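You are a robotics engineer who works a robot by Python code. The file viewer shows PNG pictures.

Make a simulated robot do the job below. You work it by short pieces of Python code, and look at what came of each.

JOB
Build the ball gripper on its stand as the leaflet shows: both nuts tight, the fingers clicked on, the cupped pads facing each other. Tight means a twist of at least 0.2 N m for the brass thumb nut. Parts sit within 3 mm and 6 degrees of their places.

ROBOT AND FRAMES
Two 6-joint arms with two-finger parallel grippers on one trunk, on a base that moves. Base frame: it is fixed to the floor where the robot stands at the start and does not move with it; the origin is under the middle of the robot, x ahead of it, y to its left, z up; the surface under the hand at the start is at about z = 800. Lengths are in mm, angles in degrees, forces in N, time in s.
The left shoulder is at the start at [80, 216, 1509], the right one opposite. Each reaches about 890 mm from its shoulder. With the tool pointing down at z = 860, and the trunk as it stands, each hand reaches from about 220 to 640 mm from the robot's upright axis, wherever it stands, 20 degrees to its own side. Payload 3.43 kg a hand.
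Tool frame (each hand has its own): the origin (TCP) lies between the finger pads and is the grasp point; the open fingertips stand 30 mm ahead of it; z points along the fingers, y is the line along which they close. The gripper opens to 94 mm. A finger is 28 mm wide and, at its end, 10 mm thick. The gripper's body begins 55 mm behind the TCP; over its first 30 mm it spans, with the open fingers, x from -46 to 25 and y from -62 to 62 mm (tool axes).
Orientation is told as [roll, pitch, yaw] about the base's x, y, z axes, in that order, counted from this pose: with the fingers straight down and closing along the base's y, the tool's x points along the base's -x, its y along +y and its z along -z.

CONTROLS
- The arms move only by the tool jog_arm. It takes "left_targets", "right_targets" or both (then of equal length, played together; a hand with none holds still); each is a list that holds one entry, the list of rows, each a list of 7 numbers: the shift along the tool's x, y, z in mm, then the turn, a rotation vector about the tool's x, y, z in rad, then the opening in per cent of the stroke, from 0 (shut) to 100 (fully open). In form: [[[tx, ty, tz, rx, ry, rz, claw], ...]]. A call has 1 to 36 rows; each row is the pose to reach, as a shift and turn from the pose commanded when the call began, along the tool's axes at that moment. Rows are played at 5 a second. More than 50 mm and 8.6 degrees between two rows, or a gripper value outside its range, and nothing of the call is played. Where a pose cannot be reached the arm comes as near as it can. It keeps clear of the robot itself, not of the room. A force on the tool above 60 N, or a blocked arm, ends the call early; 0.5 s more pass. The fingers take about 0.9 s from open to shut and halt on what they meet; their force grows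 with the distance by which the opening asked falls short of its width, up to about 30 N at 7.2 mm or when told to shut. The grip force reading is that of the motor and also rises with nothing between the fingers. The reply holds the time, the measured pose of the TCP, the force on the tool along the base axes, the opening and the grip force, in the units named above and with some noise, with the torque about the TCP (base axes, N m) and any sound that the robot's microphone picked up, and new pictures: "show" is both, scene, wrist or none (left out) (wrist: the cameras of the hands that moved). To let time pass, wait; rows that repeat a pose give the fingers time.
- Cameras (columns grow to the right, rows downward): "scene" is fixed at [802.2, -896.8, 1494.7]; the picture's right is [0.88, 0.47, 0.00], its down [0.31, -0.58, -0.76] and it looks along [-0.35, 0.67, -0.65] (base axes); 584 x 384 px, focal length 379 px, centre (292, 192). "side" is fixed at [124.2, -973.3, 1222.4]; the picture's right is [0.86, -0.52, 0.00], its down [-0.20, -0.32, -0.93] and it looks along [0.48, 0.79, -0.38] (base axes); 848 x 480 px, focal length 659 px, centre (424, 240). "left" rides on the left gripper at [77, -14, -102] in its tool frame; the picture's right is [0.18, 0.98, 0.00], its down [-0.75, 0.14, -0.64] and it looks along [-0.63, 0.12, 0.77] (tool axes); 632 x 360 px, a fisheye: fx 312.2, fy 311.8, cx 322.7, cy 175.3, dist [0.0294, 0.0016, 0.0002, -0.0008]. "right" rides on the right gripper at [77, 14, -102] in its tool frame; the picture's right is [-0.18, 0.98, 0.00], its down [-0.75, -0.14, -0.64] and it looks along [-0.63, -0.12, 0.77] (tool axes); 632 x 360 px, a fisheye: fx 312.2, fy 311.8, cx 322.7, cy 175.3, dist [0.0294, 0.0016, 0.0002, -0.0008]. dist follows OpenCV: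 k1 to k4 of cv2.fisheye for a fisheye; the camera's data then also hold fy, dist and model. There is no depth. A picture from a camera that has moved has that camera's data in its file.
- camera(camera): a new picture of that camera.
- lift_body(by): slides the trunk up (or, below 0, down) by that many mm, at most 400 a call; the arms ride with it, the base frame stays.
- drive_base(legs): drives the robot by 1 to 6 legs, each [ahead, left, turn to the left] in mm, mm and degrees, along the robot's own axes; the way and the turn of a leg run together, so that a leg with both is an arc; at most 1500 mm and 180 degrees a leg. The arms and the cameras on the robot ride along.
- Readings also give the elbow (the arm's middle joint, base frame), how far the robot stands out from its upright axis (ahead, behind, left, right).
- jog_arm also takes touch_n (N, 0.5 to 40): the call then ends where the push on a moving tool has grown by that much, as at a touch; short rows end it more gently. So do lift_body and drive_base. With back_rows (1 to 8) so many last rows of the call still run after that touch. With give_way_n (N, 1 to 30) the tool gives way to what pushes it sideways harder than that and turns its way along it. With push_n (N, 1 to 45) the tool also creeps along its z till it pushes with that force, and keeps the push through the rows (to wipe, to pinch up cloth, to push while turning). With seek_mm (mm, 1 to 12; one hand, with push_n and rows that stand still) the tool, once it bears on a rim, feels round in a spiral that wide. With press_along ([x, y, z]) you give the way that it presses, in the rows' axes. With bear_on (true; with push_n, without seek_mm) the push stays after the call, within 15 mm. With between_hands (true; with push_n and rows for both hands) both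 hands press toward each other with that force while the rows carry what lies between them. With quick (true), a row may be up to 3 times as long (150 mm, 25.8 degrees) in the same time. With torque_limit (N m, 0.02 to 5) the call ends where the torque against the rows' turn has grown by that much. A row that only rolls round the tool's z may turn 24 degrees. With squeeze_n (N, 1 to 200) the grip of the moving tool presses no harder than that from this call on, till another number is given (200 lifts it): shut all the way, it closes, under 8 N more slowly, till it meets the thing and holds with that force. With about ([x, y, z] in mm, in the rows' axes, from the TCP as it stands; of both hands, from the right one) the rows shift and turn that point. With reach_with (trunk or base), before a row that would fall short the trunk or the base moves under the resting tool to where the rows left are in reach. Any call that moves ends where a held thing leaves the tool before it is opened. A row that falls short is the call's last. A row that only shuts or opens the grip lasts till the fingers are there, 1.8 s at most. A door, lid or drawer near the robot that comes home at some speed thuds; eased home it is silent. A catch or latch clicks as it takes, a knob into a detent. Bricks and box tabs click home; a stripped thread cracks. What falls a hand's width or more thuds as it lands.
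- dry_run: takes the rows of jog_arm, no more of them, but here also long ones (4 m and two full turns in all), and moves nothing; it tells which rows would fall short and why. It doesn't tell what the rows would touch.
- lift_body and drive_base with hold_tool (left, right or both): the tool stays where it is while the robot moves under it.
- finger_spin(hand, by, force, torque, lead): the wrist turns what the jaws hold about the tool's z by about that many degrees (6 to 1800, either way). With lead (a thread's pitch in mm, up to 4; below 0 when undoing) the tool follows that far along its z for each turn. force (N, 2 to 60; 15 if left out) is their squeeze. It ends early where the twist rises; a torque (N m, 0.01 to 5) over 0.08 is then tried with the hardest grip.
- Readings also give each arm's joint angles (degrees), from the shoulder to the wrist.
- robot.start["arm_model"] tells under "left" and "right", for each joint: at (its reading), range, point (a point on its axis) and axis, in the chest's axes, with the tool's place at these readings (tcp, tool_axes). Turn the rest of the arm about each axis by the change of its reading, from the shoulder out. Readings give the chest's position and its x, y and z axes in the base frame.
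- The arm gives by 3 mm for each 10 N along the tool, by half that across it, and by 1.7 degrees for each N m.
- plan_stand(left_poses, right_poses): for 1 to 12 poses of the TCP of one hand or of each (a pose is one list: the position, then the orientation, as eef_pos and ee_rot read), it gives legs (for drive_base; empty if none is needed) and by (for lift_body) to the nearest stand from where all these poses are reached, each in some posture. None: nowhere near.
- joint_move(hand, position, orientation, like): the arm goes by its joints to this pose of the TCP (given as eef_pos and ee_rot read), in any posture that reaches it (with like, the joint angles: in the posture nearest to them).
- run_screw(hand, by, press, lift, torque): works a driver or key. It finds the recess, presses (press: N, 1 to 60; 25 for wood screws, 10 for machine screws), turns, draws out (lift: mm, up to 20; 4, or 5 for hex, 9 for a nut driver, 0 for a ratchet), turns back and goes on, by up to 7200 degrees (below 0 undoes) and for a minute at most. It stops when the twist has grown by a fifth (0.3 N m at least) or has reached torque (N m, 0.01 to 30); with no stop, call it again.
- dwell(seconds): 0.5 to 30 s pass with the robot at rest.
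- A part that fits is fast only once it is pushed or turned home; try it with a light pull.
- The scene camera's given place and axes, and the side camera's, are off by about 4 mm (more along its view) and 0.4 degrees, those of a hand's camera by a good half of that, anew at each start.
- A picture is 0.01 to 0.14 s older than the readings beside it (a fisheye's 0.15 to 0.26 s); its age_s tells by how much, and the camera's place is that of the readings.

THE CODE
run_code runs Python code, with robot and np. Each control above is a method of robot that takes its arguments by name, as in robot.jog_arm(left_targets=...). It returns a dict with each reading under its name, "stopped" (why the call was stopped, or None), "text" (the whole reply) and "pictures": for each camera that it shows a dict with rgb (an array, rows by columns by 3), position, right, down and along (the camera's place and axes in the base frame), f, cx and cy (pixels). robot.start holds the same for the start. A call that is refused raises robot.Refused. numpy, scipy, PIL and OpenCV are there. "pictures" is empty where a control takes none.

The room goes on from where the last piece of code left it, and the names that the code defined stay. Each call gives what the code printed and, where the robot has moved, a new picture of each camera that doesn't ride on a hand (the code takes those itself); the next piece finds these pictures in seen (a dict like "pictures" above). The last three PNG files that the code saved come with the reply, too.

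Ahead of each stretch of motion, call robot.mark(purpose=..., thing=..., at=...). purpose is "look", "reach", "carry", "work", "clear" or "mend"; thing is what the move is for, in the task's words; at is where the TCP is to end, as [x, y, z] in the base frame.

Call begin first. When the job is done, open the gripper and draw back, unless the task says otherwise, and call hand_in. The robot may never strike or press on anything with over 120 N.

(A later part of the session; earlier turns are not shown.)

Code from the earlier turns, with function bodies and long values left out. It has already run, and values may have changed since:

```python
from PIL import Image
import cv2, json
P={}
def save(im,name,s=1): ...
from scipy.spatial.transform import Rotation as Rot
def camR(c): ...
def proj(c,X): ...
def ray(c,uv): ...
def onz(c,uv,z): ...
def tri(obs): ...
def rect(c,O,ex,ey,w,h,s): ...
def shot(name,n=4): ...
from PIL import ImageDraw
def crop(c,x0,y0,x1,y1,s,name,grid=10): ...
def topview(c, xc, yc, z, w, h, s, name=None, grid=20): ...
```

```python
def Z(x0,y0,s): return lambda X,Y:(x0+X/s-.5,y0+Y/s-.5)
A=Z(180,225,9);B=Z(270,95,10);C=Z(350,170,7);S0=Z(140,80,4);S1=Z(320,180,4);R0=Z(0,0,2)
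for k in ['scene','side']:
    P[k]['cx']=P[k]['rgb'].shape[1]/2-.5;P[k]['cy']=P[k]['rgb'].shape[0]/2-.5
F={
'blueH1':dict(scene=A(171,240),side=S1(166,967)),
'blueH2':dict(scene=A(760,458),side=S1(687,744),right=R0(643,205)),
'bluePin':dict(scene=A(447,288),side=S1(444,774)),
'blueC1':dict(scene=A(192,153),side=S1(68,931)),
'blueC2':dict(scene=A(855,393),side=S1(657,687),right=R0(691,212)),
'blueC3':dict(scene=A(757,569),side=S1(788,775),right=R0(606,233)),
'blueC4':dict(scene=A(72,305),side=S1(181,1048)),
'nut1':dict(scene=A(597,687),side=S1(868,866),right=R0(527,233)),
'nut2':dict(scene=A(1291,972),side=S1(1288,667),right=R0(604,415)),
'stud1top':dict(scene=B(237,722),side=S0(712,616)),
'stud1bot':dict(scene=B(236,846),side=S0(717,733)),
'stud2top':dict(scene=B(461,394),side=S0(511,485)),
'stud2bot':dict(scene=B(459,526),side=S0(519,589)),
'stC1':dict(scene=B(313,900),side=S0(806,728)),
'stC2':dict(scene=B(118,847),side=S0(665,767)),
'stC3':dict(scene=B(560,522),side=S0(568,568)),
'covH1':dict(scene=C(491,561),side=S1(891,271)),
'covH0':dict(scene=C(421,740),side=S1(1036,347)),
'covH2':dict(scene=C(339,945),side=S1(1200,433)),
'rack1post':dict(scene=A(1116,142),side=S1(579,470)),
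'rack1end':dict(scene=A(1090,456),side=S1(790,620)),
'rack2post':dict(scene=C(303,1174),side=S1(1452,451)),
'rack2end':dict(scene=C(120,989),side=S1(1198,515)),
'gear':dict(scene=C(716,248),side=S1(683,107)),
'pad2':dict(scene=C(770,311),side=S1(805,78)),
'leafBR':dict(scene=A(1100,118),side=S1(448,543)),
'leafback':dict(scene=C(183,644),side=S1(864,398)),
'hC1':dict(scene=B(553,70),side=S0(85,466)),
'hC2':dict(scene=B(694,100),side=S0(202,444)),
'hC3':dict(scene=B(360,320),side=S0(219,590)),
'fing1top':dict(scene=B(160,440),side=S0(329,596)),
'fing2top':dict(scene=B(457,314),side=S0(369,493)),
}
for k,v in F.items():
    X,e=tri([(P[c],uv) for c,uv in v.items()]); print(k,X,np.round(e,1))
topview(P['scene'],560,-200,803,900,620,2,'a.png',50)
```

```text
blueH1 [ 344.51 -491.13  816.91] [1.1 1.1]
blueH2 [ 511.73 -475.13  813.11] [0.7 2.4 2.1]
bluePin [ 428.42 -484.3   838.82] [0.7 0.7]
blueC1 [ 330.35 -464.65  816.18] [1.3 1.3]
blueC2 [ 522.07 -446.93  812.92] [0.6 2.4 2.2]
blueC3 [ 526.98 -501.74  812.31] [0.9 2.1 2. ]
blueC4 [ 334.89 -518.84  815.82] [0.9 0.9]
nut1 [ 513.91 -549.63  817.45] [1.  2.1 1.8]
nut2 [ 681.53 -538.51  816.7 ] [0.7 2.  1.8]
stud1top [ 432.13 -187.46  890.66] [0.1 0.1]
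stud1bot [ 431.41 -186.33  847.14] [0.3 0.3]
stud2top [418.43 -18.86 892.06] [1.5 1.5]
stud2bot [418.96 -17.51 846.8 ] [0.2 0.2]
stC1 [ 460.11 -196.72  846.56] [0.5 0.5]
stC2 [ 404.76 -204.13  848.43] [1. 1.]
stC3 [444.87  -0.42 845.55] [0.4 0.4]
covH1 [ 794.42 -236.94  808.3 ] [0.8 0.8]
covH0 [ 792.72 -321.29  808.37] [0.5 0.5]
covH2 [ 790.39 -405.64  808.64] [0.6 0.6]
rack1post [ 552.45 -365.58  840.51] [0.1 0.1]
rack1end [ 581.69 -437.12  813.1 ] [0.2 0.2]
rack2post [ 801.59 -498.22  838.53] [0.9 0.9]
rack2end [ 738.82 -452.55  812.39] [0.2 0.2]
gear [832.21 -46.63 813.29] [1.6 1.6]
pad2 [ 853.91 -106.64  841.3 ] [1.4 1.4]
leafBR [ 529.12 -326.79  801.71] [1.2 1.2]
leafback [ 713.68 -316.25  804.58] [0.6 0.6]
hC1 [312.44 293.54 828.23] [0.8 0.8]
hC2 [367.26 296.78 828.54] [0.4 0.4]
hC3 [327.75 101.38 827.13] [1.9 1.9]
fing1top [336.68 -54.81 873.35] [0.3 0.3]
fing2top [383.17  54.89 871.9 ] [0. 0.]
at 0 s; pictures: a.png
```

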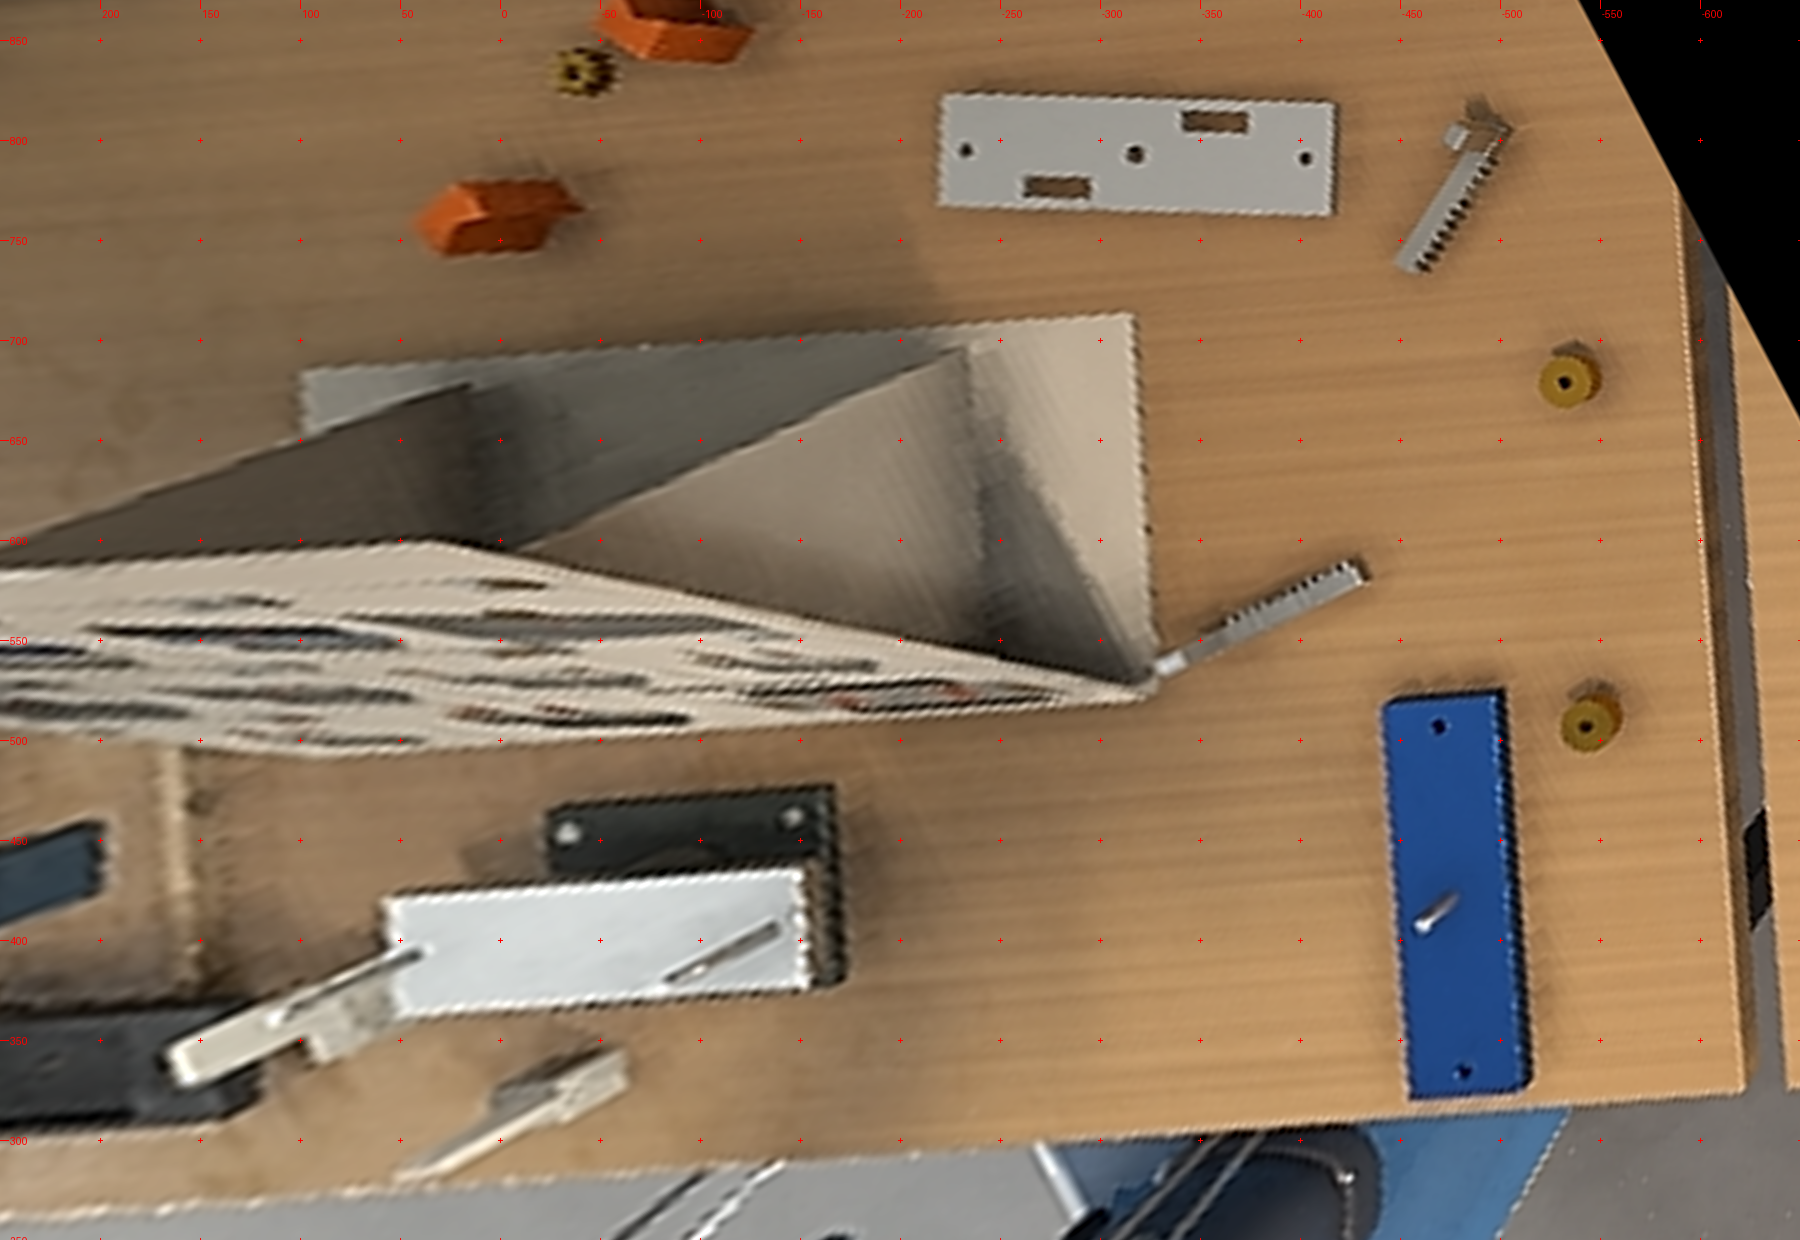

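```python
crop(P['scene'],290,70,430,270,6,'a.png')
crop(P['scene'],110,0,300,290,4,'b.png',20)
crop(P['side'],0,0,424,480,3,'c.png',20)
X,e=tri([(P['scene'],(395,124.5)),(P['side'],S0(1546,95))]);print('leaf top right',X,e)
print('leaf BL',onz(P['side'],S0(615,572),803))
for uv in [(487,110),(478,180),(470,290),(463,380)]: print('back edge',onz(P['scene'],uv,802))
for uv in [(154,295),(260,166),(319,95)]: print('front edge',onz(P['scene'],uv,802))
print(robot.start['text'])
```

```text
leaf top right [ 692.89 -266.57 1088.29] [37.92965896269882, 37.929658962698866]
leaf BL [497.18  92.53 803.  ]
back edge [853.16 563.09 802.  ]
back edge [880.76 110.27 802.  ]
back edge [ 917.46 -294.39  802.  ]
back edge [ 935.13 -497.5   802.  ]
front edge [ 326.13 -621.22  802.  ]
front edge [ 287.3 -127.4  802. ]
front edge [249.72 381.05 802.  ]
clock: 0.0
left_eef_pos: [531.7, -8.5, 998.9]
left_ee_rot: [-0.1, -0.1, 0.0]
left_wrist_force: [0.0, 0.6, -0.5]
left_ft_torque: [-0.04, 0.03, -0.01]
left_width: 94.0
left_gripper_force: 0.0
left_joint angles: [-26.2, 24.4, 0.0, 74.2, 0.0, -98.7, 26.2]
left_elbow: [242.3, 134.7, 1191.2]
right_eef_pos: [419.6, -455.3, 1055.1]
right_ee_rot: [-0.2, 0.0, 0.0]
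right_wrist_force: [0.2, -0.9, 0.1]
right_ft_torque: [0.0, -0.01, -0.01]
right_width: 93.9
right_gripper_force: 0.0
right_joint angles: [35.3, 11.9, 0.0, 102.6, 0.0, -114.6, -35.3]
right_elbow: [172.0, -281.5, 1162.1]
trunk travel left (down, up): [-840.0, 0.0]
robot x, y, heading: [0.4, -2.8, -0.3]
stands out: [583.0, 332.0, 309.0, 518.0]
chest position: [0.4, 0.1, 1509.2]
chest axes: [[1.0, 0.0, -0.0002], [0.0, 1.0, 0.0001], [0.0002, -0.0001, 1.0]]
at 0 s; pictures: a.png, b.png, c.png
```

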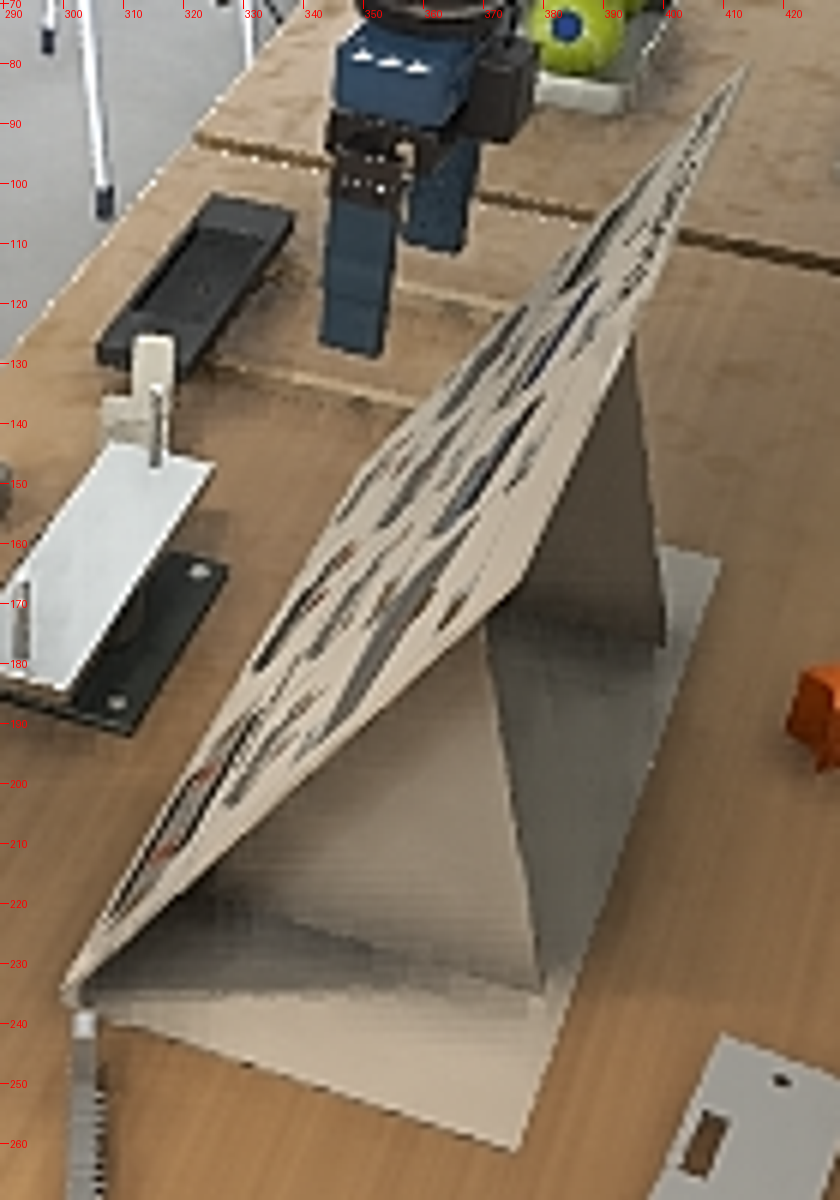

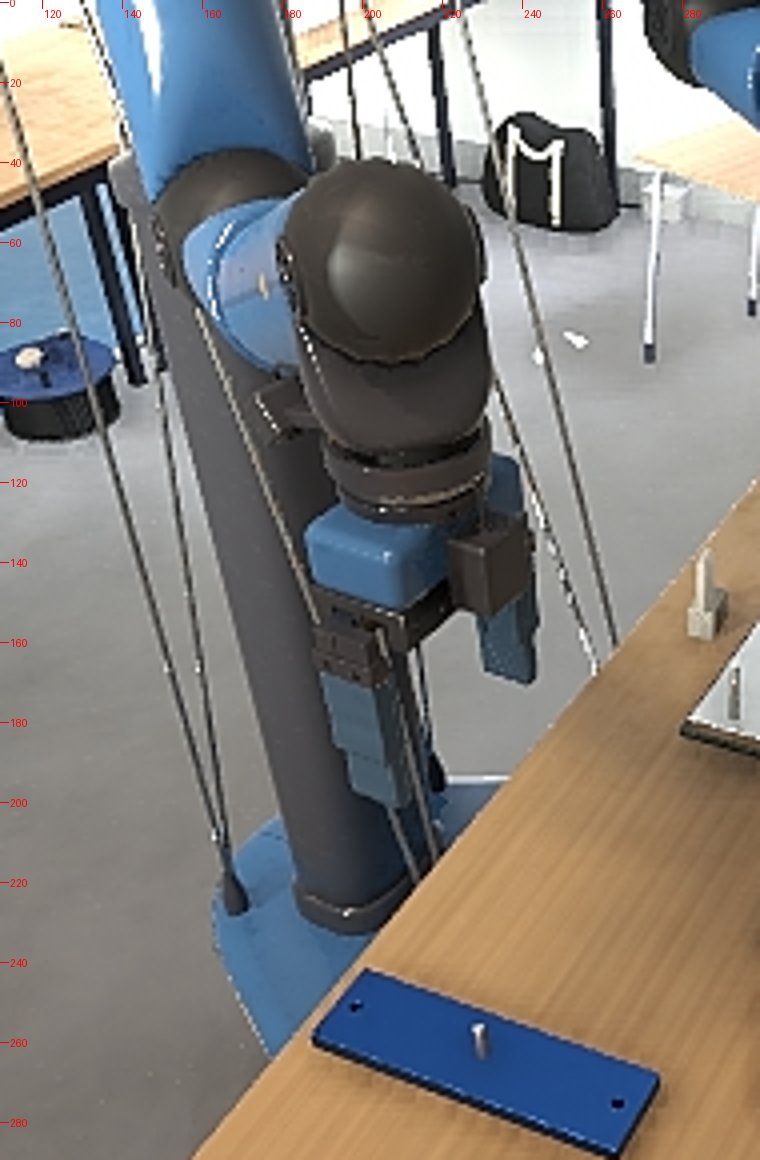

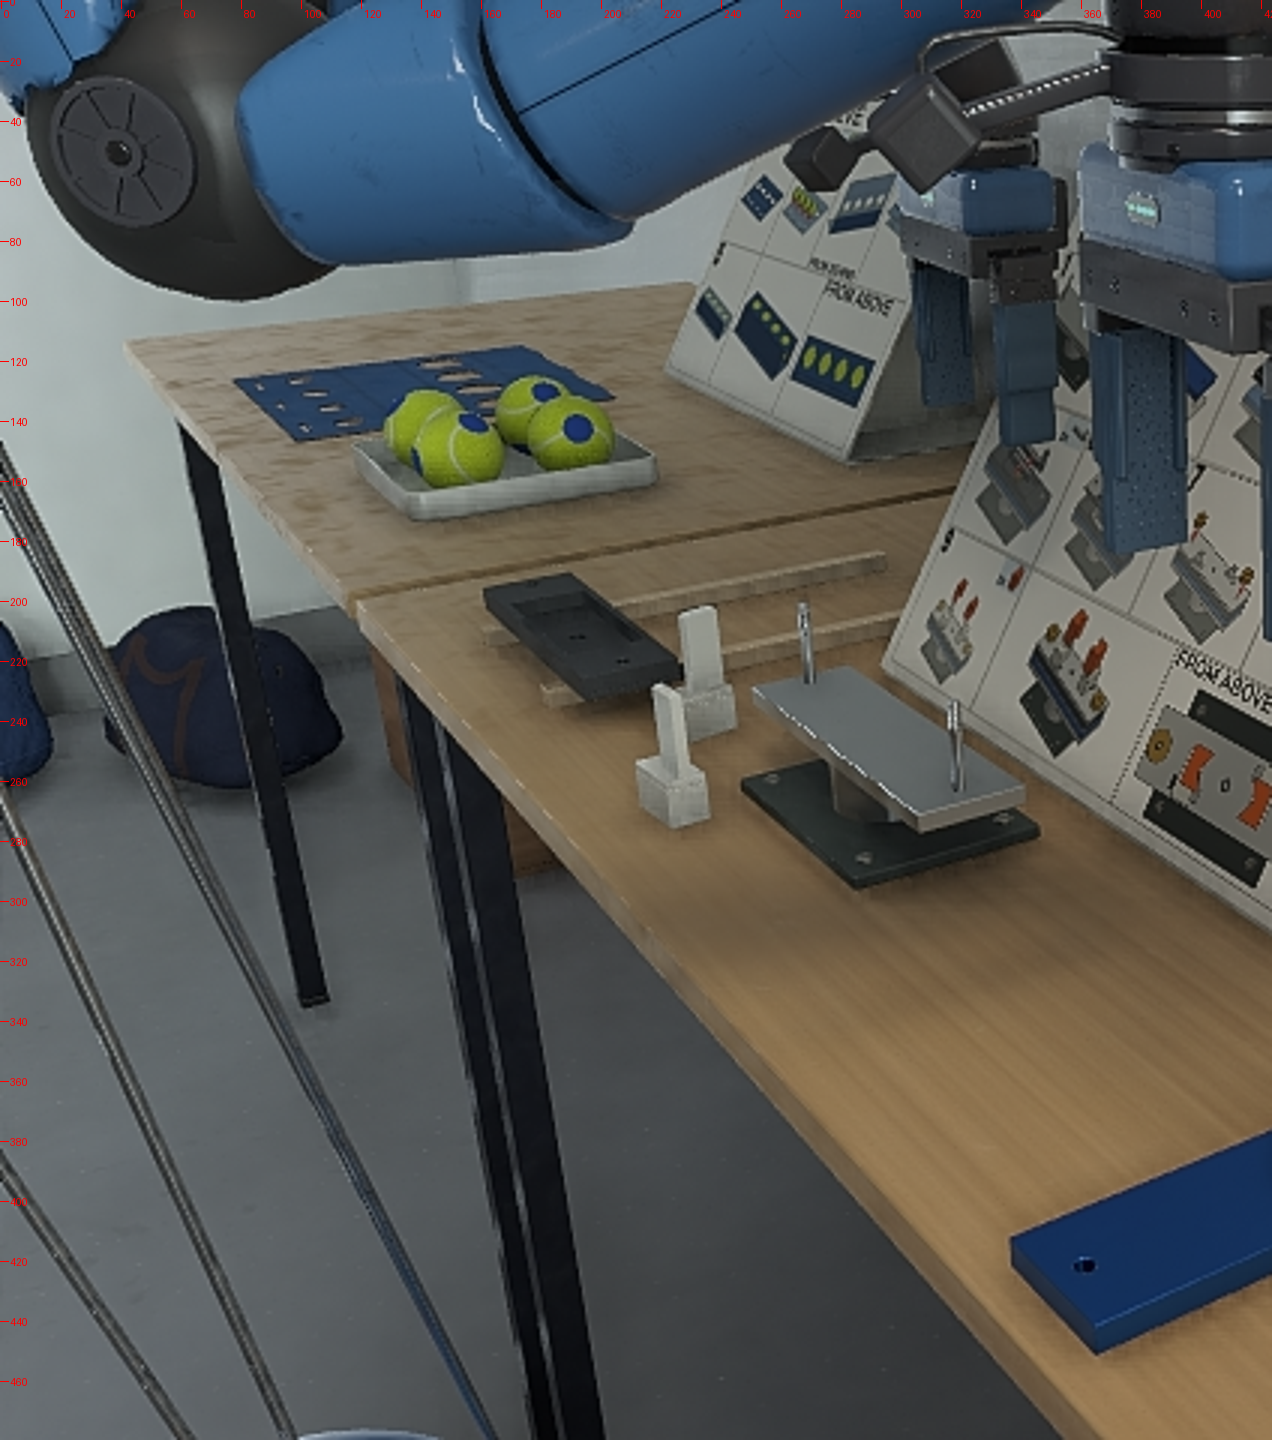

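```python
LTR,e=tri([(P['scene'],(376.8,166.3)),(P['side'],S0(1546,95))]);print('leaf top right',LTR,e)
LTL=onz(P['scene'],(414.2,80.3),LTR[2]);print(LTL)
def plane(c,a,b):
    n=np.cross(ray(c,a),ray(c,b)); n/=np.linalg.norm(n); return n,n@c['position']
Bq=Z(110,0,4);Cq=Z(0,0,3)
sc={'L1':(Bq(461,0),Bq(615,645)),'L2':(Bq(366,0),Bq(597,670)),'R1':(Bq(199,310),Bq(416,880)),'R2':(Bq(408,720),Bq(437,850))}
sd={'a':(Cq(0,445),Cq(495,1435)),'b':(Cq(0,490),Cq(495,1435)),'c':(Cq(0,785),Cq(293,1437)),'d':(Cq(0,1157),Cq(190,1437))}
for i in sc:
  for j in sd:
    n1,d1=plane(P['scene'],*sc[i]);n2,d2=plane(P['side'],*sd[j])
    print(i,j,[np.linalg.solve([n1,n2,[0,0,1]],[d1,d2,z]).round() for z in (300,780,1100)])
AM=robot.start['arm_model']
def fk(h,q):
    m=AM[h]; T=np.eye(4); pts=[]
    for i in range(7):
        p=np.array(m['point'][i]);a=np.array(m['axis'][i])
        pts.append(T[:3,:3]@p+T[:3,3])
        if np.linalg.norm(a)<.5: continue
        R=Rot.from_rotvec(a/np.linalg.norm(a)*np.radians(q[i]-m['at'][i])).as_matrix()
        M=np.eye(4);M[:3,:3]=R;M[:3,3]=p-R@p;T=T@M
    return T[:3,:3]@np.array(m['tcp'])+T[:3,3],T[:3,:3]@np.array(m['tool_axes']).T,np.array(pts)
m=AM['left'];p=np.array(m['point']);print(np.linalg.norm(p[3]-p[1]),np.linalg.norm(p[5]-p[3]))
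for pose in [[832,-47,832,0,0,0],[854,-107,840,0,0,0],[765,-20,840,0,0,0],[792,-321,832,0,0,90],[800,-498,840,0,0,0]]:
    for h in ['left','right']:
        try: print(h,pose,robot.plan_stand(**{h+'_poses':[pose]})['text'])
        except Exception as ex: print(h,pose,ex)
```

```text
leaf top right [ 676.68 -315.45 1063.52] [0.205707604100233, 0.20570760410017425]
[ 644.82   92.3  1063.52]
L1 a [array([224.,  85., 300.]), array([128.,  96., 780.]), array([  63.,  103., 1100.])]
L1 b [array([225.,  83., 300.]), array([121., 104., 780.]), array([  51.,  117., 1100.])]
L1 c [array([105., 232., 300.]), array([ 45., 197., 780.]), array([   6.,  174., 1100.])]
L1 d [array([ 34., 319., 300.]), array([-92., 367., 780.]), array([-176.,  398., 1100.])]
L2 a [array([224.,  88., 300.]), array([132.,  38., 780.]), array([  71.,    4., 1100.])]
L2 b [array([225.,  87., 300.]), array([126.,  44., 780.]), array([  61.,   15., 1100.])]
L2 c [array([107., 213., 300.]), array([ 54., 121., 780.]), array([  19.,   60., 1100.])]
L2 d [array([ 43., 281., 300.]), array([-63., 246., 780.]), array([-134.,  223., 1100.])]
R1 a [array([ 252., -258.,  300.]), array([ 156., -257.,  780.]), array([  92., -257., 1100.])]
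R1 b [array([ 257., -262.,  300.]), array([ 154., -256.,  780.]), array([  85., -251., 1100.])]
R1 c [array([ 153., -178.,  300.]), array([  93., -206.,  780.]), array([  52., -225., 1100.])]
R1 d [array([ 154., -179.,  300.]), array([  34., -159.,  780.]), array([ -46., -145., 1100.])]
R2 a [array([ 253., -282.,  300.]), array([ 151., -201.,  780.]), array([  83., -148., 1100.])]
R2 b [array([ 259., -287.,  300.]), array([ 148., -198.,  780.]), array([  75., -139., 1100.])]
R2 c [array([ 153., -180.,  300.]), array([  84., -133.,  780.]), array([  38., -102., 1100.])]
R2 d [array([ 154., -181.,  300.]), array([ 10., -58., 780.]), array([ -86.,   24., 1100.])]
364.3153030000249 319.74241195062007
left [832, -47, 832, 0, 0, 0] legs: [[150.0, -150.0, 0.0], [0.0, 0.0, -15.0]]
by: -300.0
right [832, -47, 832, 0, 0, 0] legs: [[150.0, 0.0, 0.0], [0.0, 0.0, 15.0]]
by: -300.0
left [854, -107, 840, 0, 0, 0] legs: [[75.0, -75.0, 0.0], [0.0, 0.0, -60.0]]
by: -300.0
right [854, -107, 840, 0, 0, 0] legs: [[150.0, 0.0, 0.0], [0.0, 0.0, 15.0]]
by: -300.0
left [765, -20, 840, 0, 0, 0] legs: [[150.0, -150.0, 0.0], [0.0, 0.0, -15.0]]
by: -200.0
right [765, -20, 840, 0, 0, 0] legs: [[150.0, 0.0, 0.0], [0.0, 0.0, 15.0]]
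by: -200.0
left [792, -321, 832, 0, 0, 90] legs: [[150.0, -300.0, 0.0], [0.0, 0.0, -15.0]]
by: -300.0
right [792, -321, 832, 0, 0, 90] legs: [[150.0, -75.0, 0.0], [0.0, 0.0, 15.0]]
by: -200.0
left [800, -498, 840, 0, 0, 0] legs: [[150.0, -225.0, 0.0], [0.0, 0.0, -90.0]]
by: -200.0
right [800, -498, 840, 0, 0, 0] legs: [[150.0, -300.0, 0.0], [0.0, 0.0, 30.0]]
by: -200.0
at 0 s; pictures: scene, side
```

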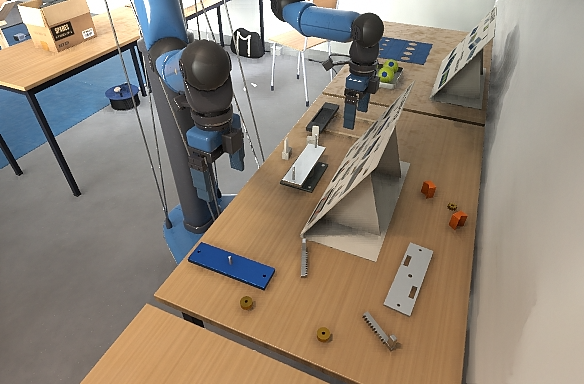

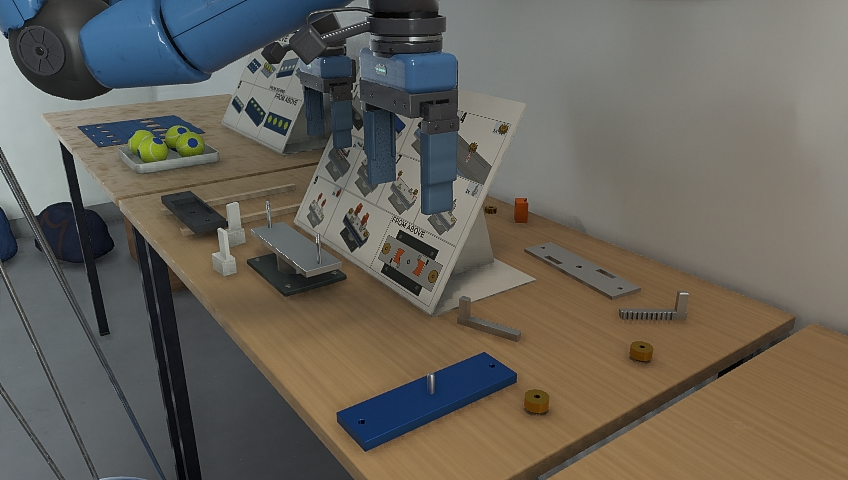

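```python
for i in range(3):
    r=robot.camera(camera='right'); print({k:v for k,v in r.items() if k!='pictures'}, r['pictures']['right']['position'],r['pictures']['right']['along'])
LBR=np.array([529.1,-326.8,803]);LBL=np.array([497.2,92.5,803])
ex=(LBR-LBL)/np.linalg.norm(LBR-LBL); up=LTR-LBR; up-=ex*(up@ex); H=np.linalg.norm(up); up/=H; print(H,up)
def leaf(c,s=4): return rect(c,LBL+up*H,ex,-up,420,H,s)
save(leaf(P['left']),'a.png');save(leaf(P['right']),'b.png');save(leaf(P['side']),'c.png')
```

```text
{'stopped': None, 'text': 'taken', 'taken': ''} [ 341.7 -439.8 1157.1] [ 0.63 -0.12 -0.77]
{'stopped': None, 'text': 'taken', 'taken': ''} [ 341.7 -439.8 1157.1] [ 0.63 -0.12 -0.77]
{'stopped': None, 'text': 'taken', 'taken': ''} [ 341.7 -439.8 1157.1] [ 0.63 -0.12 -0.77]
299.6376742925483 [0.49 0.04 0.87]
at 0 s; pictures: a.png, b.png, c.png
```

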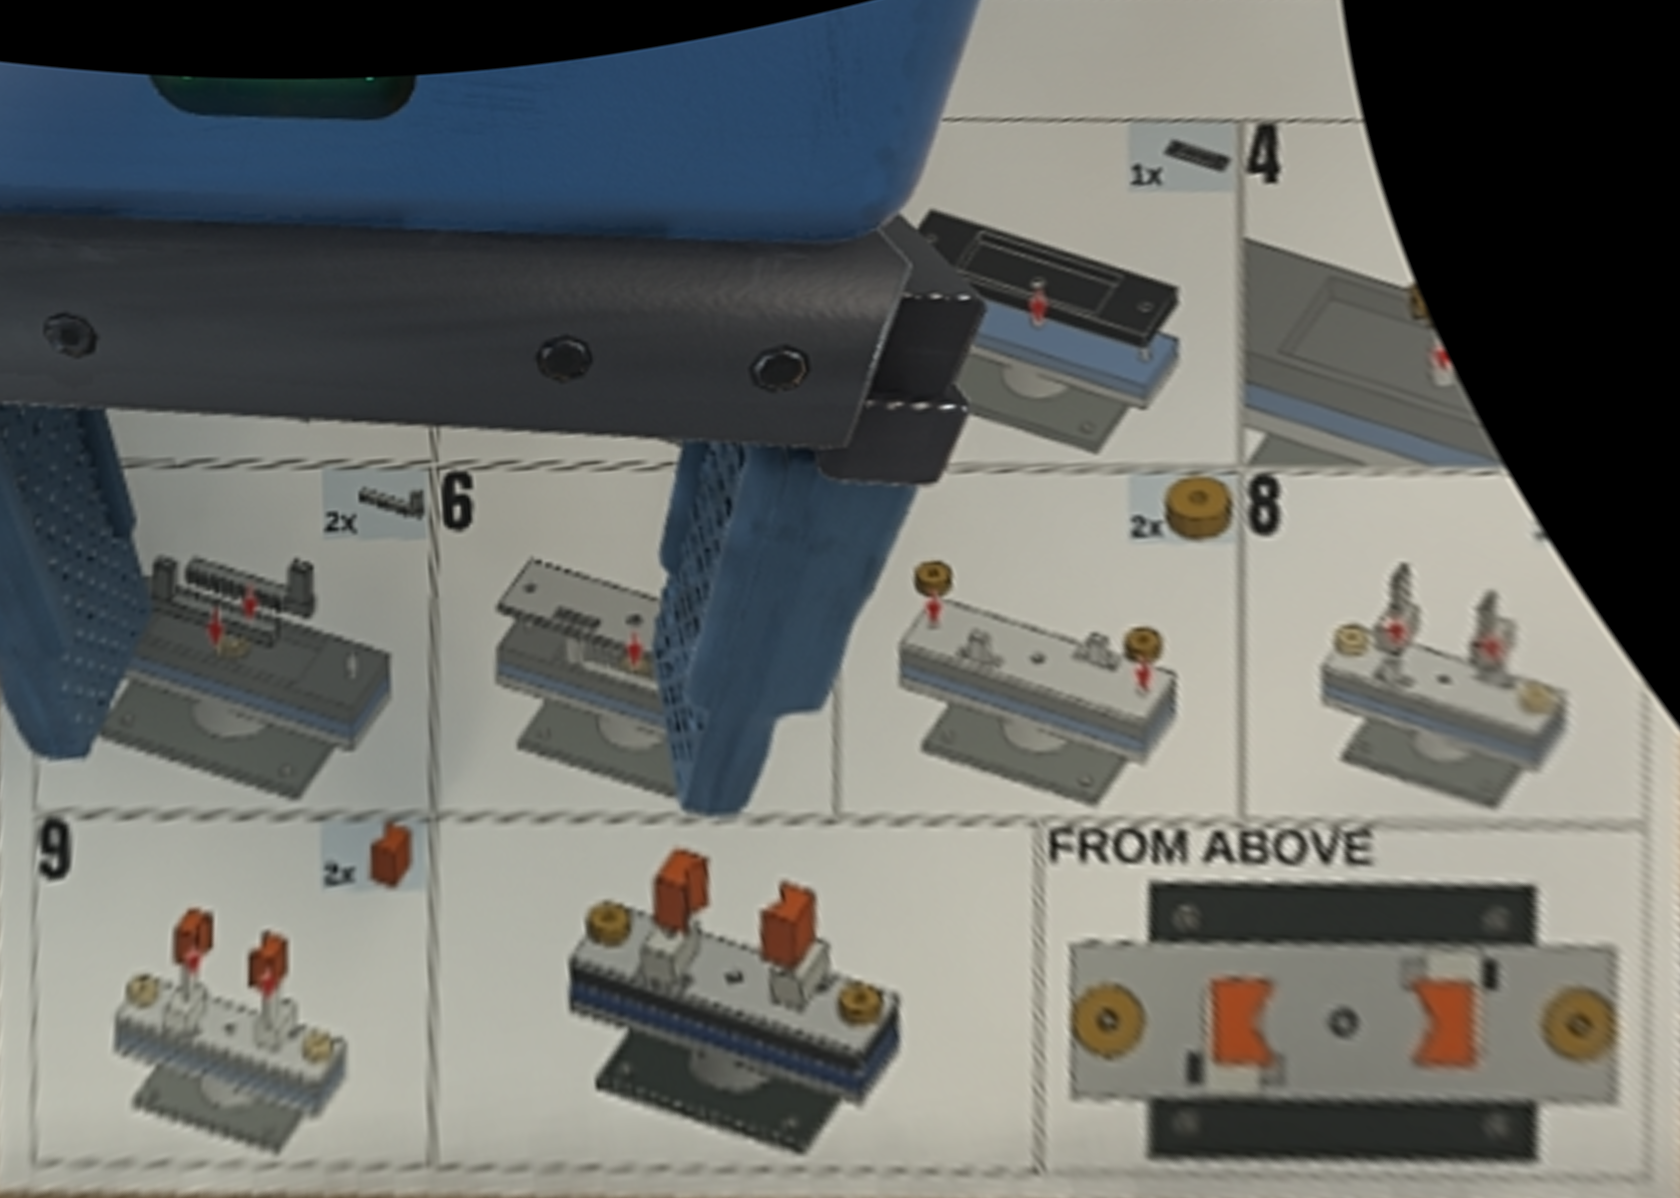

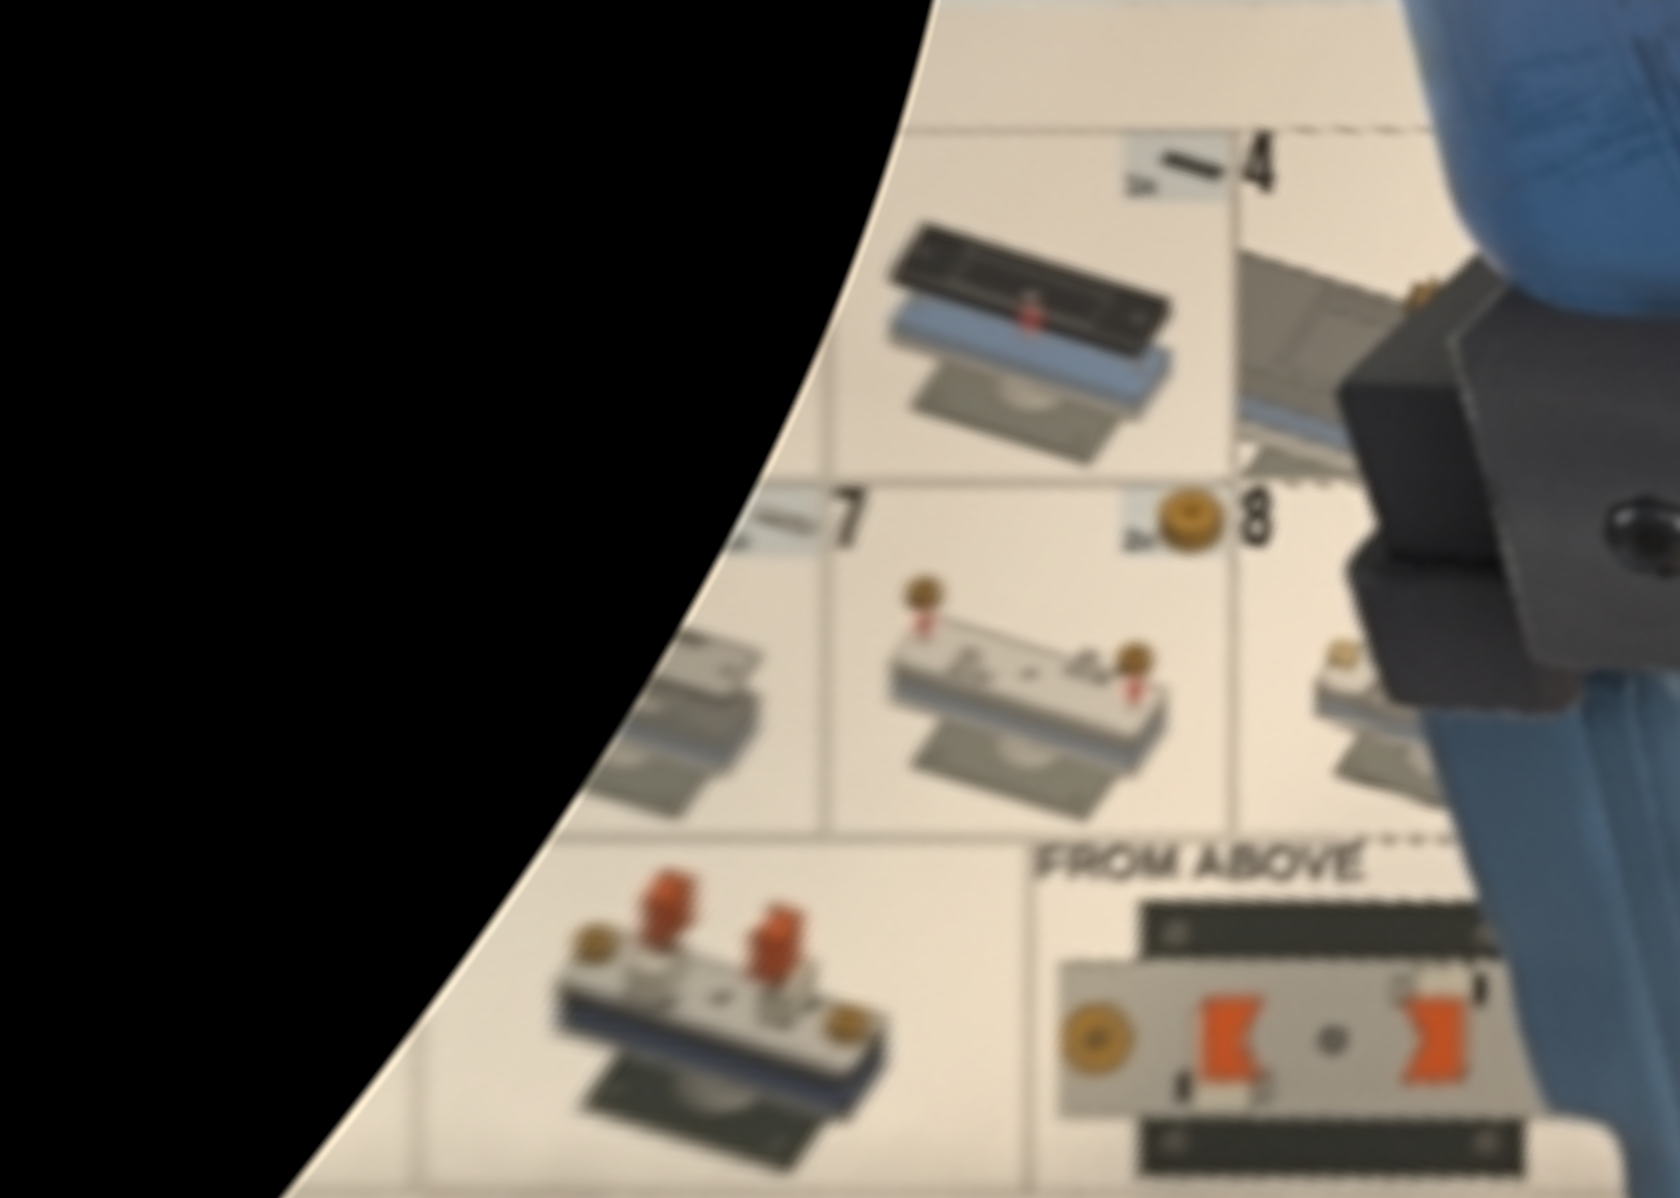

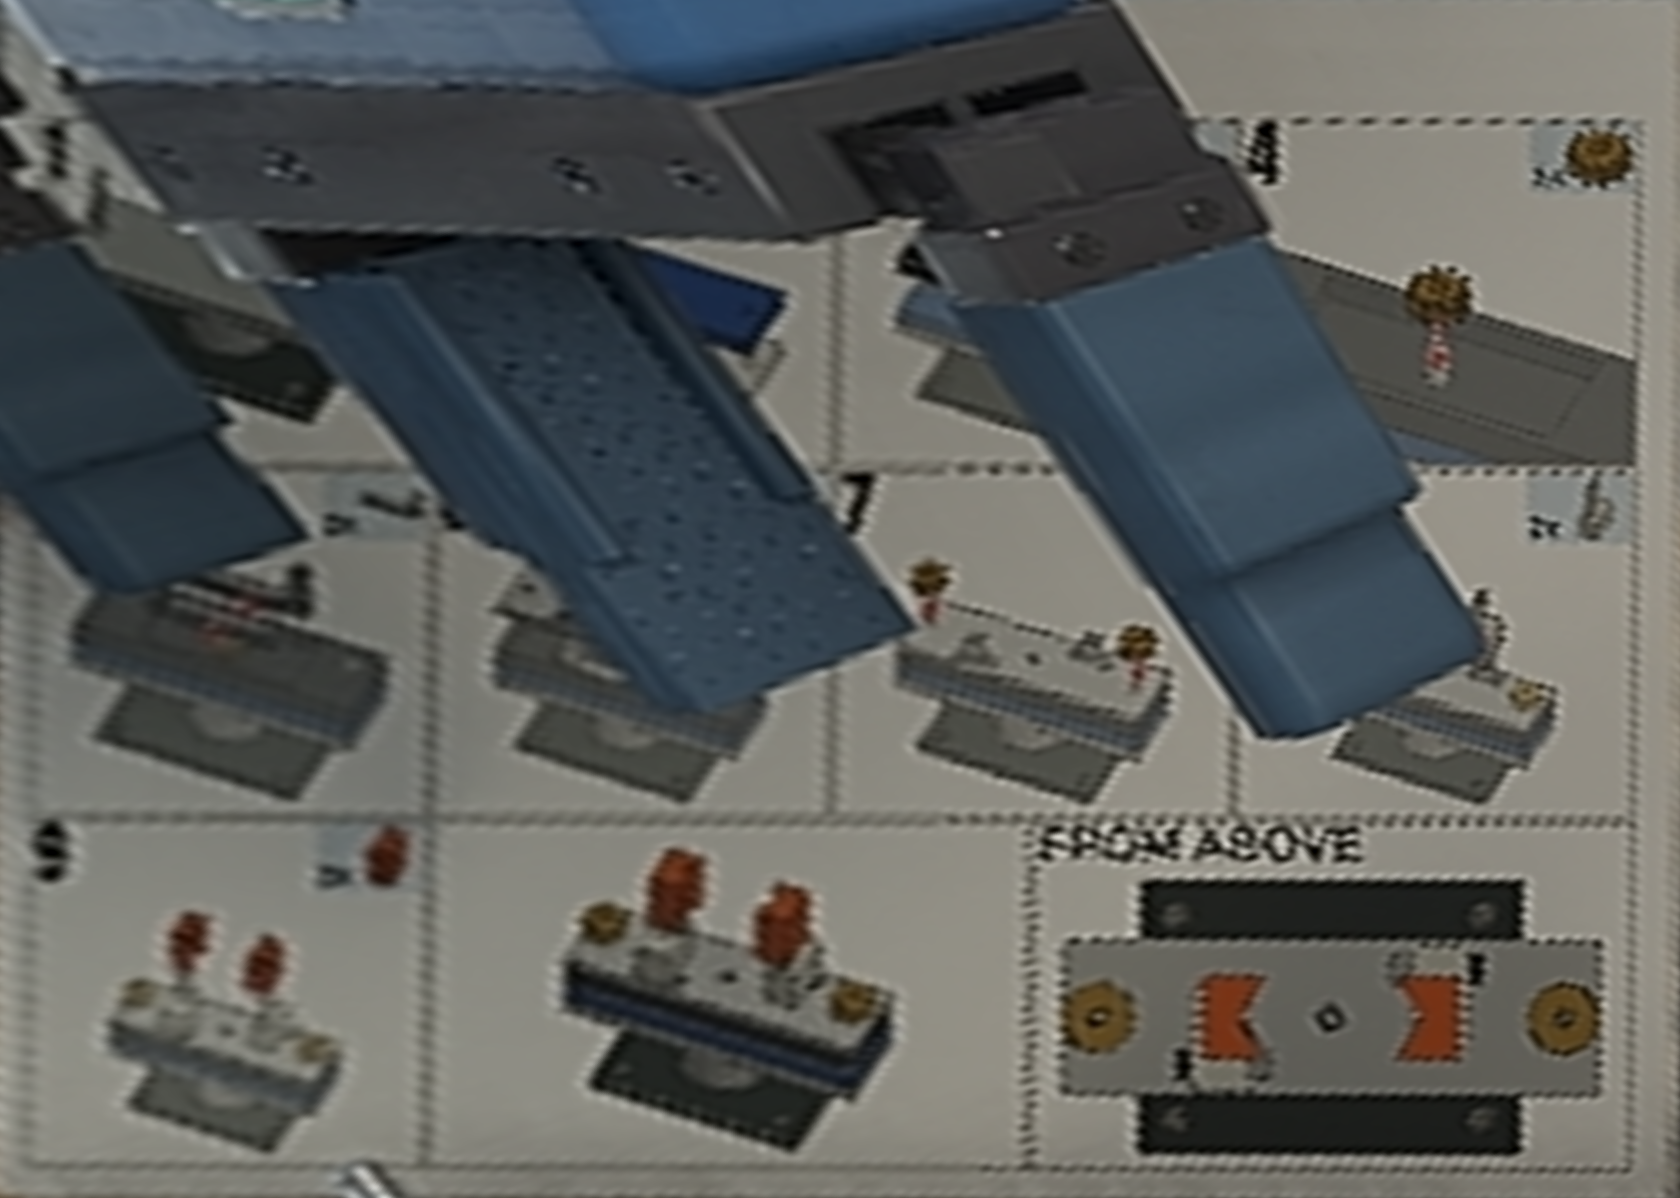

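```python
from scipy.interpolate import PchipInterpolator, BSpline
RD=np.diag([-1.,1,-1])
def RR(rpy): return Rot.from_euler('xyz',rpy,degrees=True).as_matrix()@RD
def rpy(R): return Rot.from_matrix(R@RD.T).as_euler('xyz',degrees=True)
cmd={'left':np.array([531.6,-6.6,1001.2,0,0,0,100.]),'right':np.array([419.2,-455.3,1055.9,0,0,0,100.])}
LOG=[]
def path(w,v=220,om=38,rnd=40,n=None):
    # w: waypoints [x,y,z,r,p,y,open]; corners are rounded, speed eased in and out
    w=[np.array(a,float) for a in w]
    def cost(d): return np.maximum(np.maximum(np.linalg.norm(d[...,:3],axis=-1)/v,np.linalg.norm(d[...,3:6],axis=-1)/om),np.abs(d[...,6])/150)
    pts=[w[0]]
    for i in range(1,len(w)-1):
        a,b,c=w[i-1],w[i],w[i+1]; r=rnd[i-1] if hasattr(rnd,'__len__') else rnd
        fa=min(.5,r/max(np.linalg.norm((b-a)[:3]),1e-6));fc=min(.5,r/max(np.linalg.norm((c-b)[:3]),1e-6))
        p0=b+(a-b)*fa;p2=b+(c-b)*fc
        for t in np.linspace(0,1,12): pts.append((1-t)**2*p0+2*t*(1-t)*b+t*t*p2)
    pts.append(w[-1]);pts=np.array(pts)
    s=np.r_[0,np.cumsum(cost(np.diff(pts,axis=0))+1e-9)]
    if n is None: n=max(3,int(np.ceil((s[-1]+0.6)*5)))
    T=n/5; ta=min(0.6,T/2); t=np.linspace(0,T,n*20+1)
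    vel=np.sin(np.pi/2*np.clip(np.minimum(t,T-t)/ta,0,1))**2; u=np.r_[0,np.cumsum((vel[1:]+vel[:-1])/2)];u=u[20::20]/u[-1]*s[-1]
    return np.stack([np.interp(u,s,pts[:,k]) for k in range(7)],1)
def rows(h,ps):
    c=cmd[h];R=RR(c[3:6]);out=[]
    for p in ps:
        out.append([float(x) for x in np.r_[R.T@(p[:3]-c[:3]),Rot.from_matrix(R.T@RR(p[3:6])).as_rotvec(),np.clip(p[6],0,100)]])
    return out
def plan(left=None,right=None,**k):
    W={h:[cmd[h]]+list(w) for h,w in (('left',left),('right',right)) if w is not None}
    ps={h:path(w,**k) for h,w in W.items()}
    n=max(len(p) for p in ps.values()); k['n']=n
    return {h:path(w,**k) for h,w in W.items()}
def dry(ps):
    return robot.dry_run(**{h+'_targets':[rows(h,p)] for h,p in ps.items()})['text']
def show(r,hs=('left','right')):
    print('t',r.get('clock'),'stopped:',r['stopped'],{k:v for k,v in r.items() if k not in robot.start})
    for h in hs: print(' ',h,r[h+'_eef_pos'],r[h+'_ee_rot'],'F',r[h+'_wrist_force'],'T',r[h+'_ft_torque'],'w',r[h+'_width'],'g',r[h+'_gripper_force'])
def play(ps,**k):
    global last
    r=robot.jog_arm(**{h+'_targets':[rows(h,p)] for h,p in ps.items()},**k); last=r
    for h,p in ps.items():
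        if r['stopped'] is None: cmd[h]=np.array(p[-1],float)
        else:
            o=np.array(r[h+'_ee_rot'],float); o[2]+=360*np.round((p[-1][5]-o[2])/360)
            cmd[h]=np.r_[r[h+'_eef_pos'],o,p[-1][6]]
    LOG.append(({h:cmd[h].copy() for h in cmd},{a:b for a,b in r.items() if a!='pictures'}))
    show(r,list(ps)); return r
MOUNT={}
for h,sg in (('left',-1),('right',1)):
    MOUNT[h]=(np.array([77,14*sg,-102.]),camR(P[h])@RD)
def simcam(h,pose):
    c=dict(P[h]);R=RR(pose[3:6]);c['position']=np.array(pose[:3])+R@MOUNT[h][0];M=MOUNT[h][1]@R.T
    c['right'],c['down'],c['along']=M;return c
pts={'s1':[432,-187,891],'s2':[418.6,-18,891],'s1b':[432,-187,847],'s2b':[418.6,-18,847],'f1':[337,-55,873],'f2':[383,55,872],'h':[347,199,828]}
def simview(h,poses,pts,name='a.png',base=None):
    im=Image.fromarray((base or P[h])['rgb']).resize((1264,720));d=ImageDraw.Draw(im)
    for i,(pose,col) in enumerate(zip(poses,['red','lime','cyan','yellow','magenta'])):
        c=simcam(h,pose)
        for k,X in pts.items():
            u,v=proj(c,X)*2;d.ellipse([u-4,v-4,u+4,v+4],fill=col);d.text((u+5,v),k+str(i),fill=col)
    im.save(name)
simview('left',[[400,20,1000,0,0,-20],[390,40,1000,0,0,-45],[400,60,990,0,0,-30]],pts)
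ps=plan(left=[[400,20,1000,0,0,-20,100]],right=[[428.3,-483.5,905,0,0,5.5,100]]);print(len(ps['left']),dry(ps))
```

```text
7 every row is in reach
at 0 s; pictures: scene, side, a.png
```

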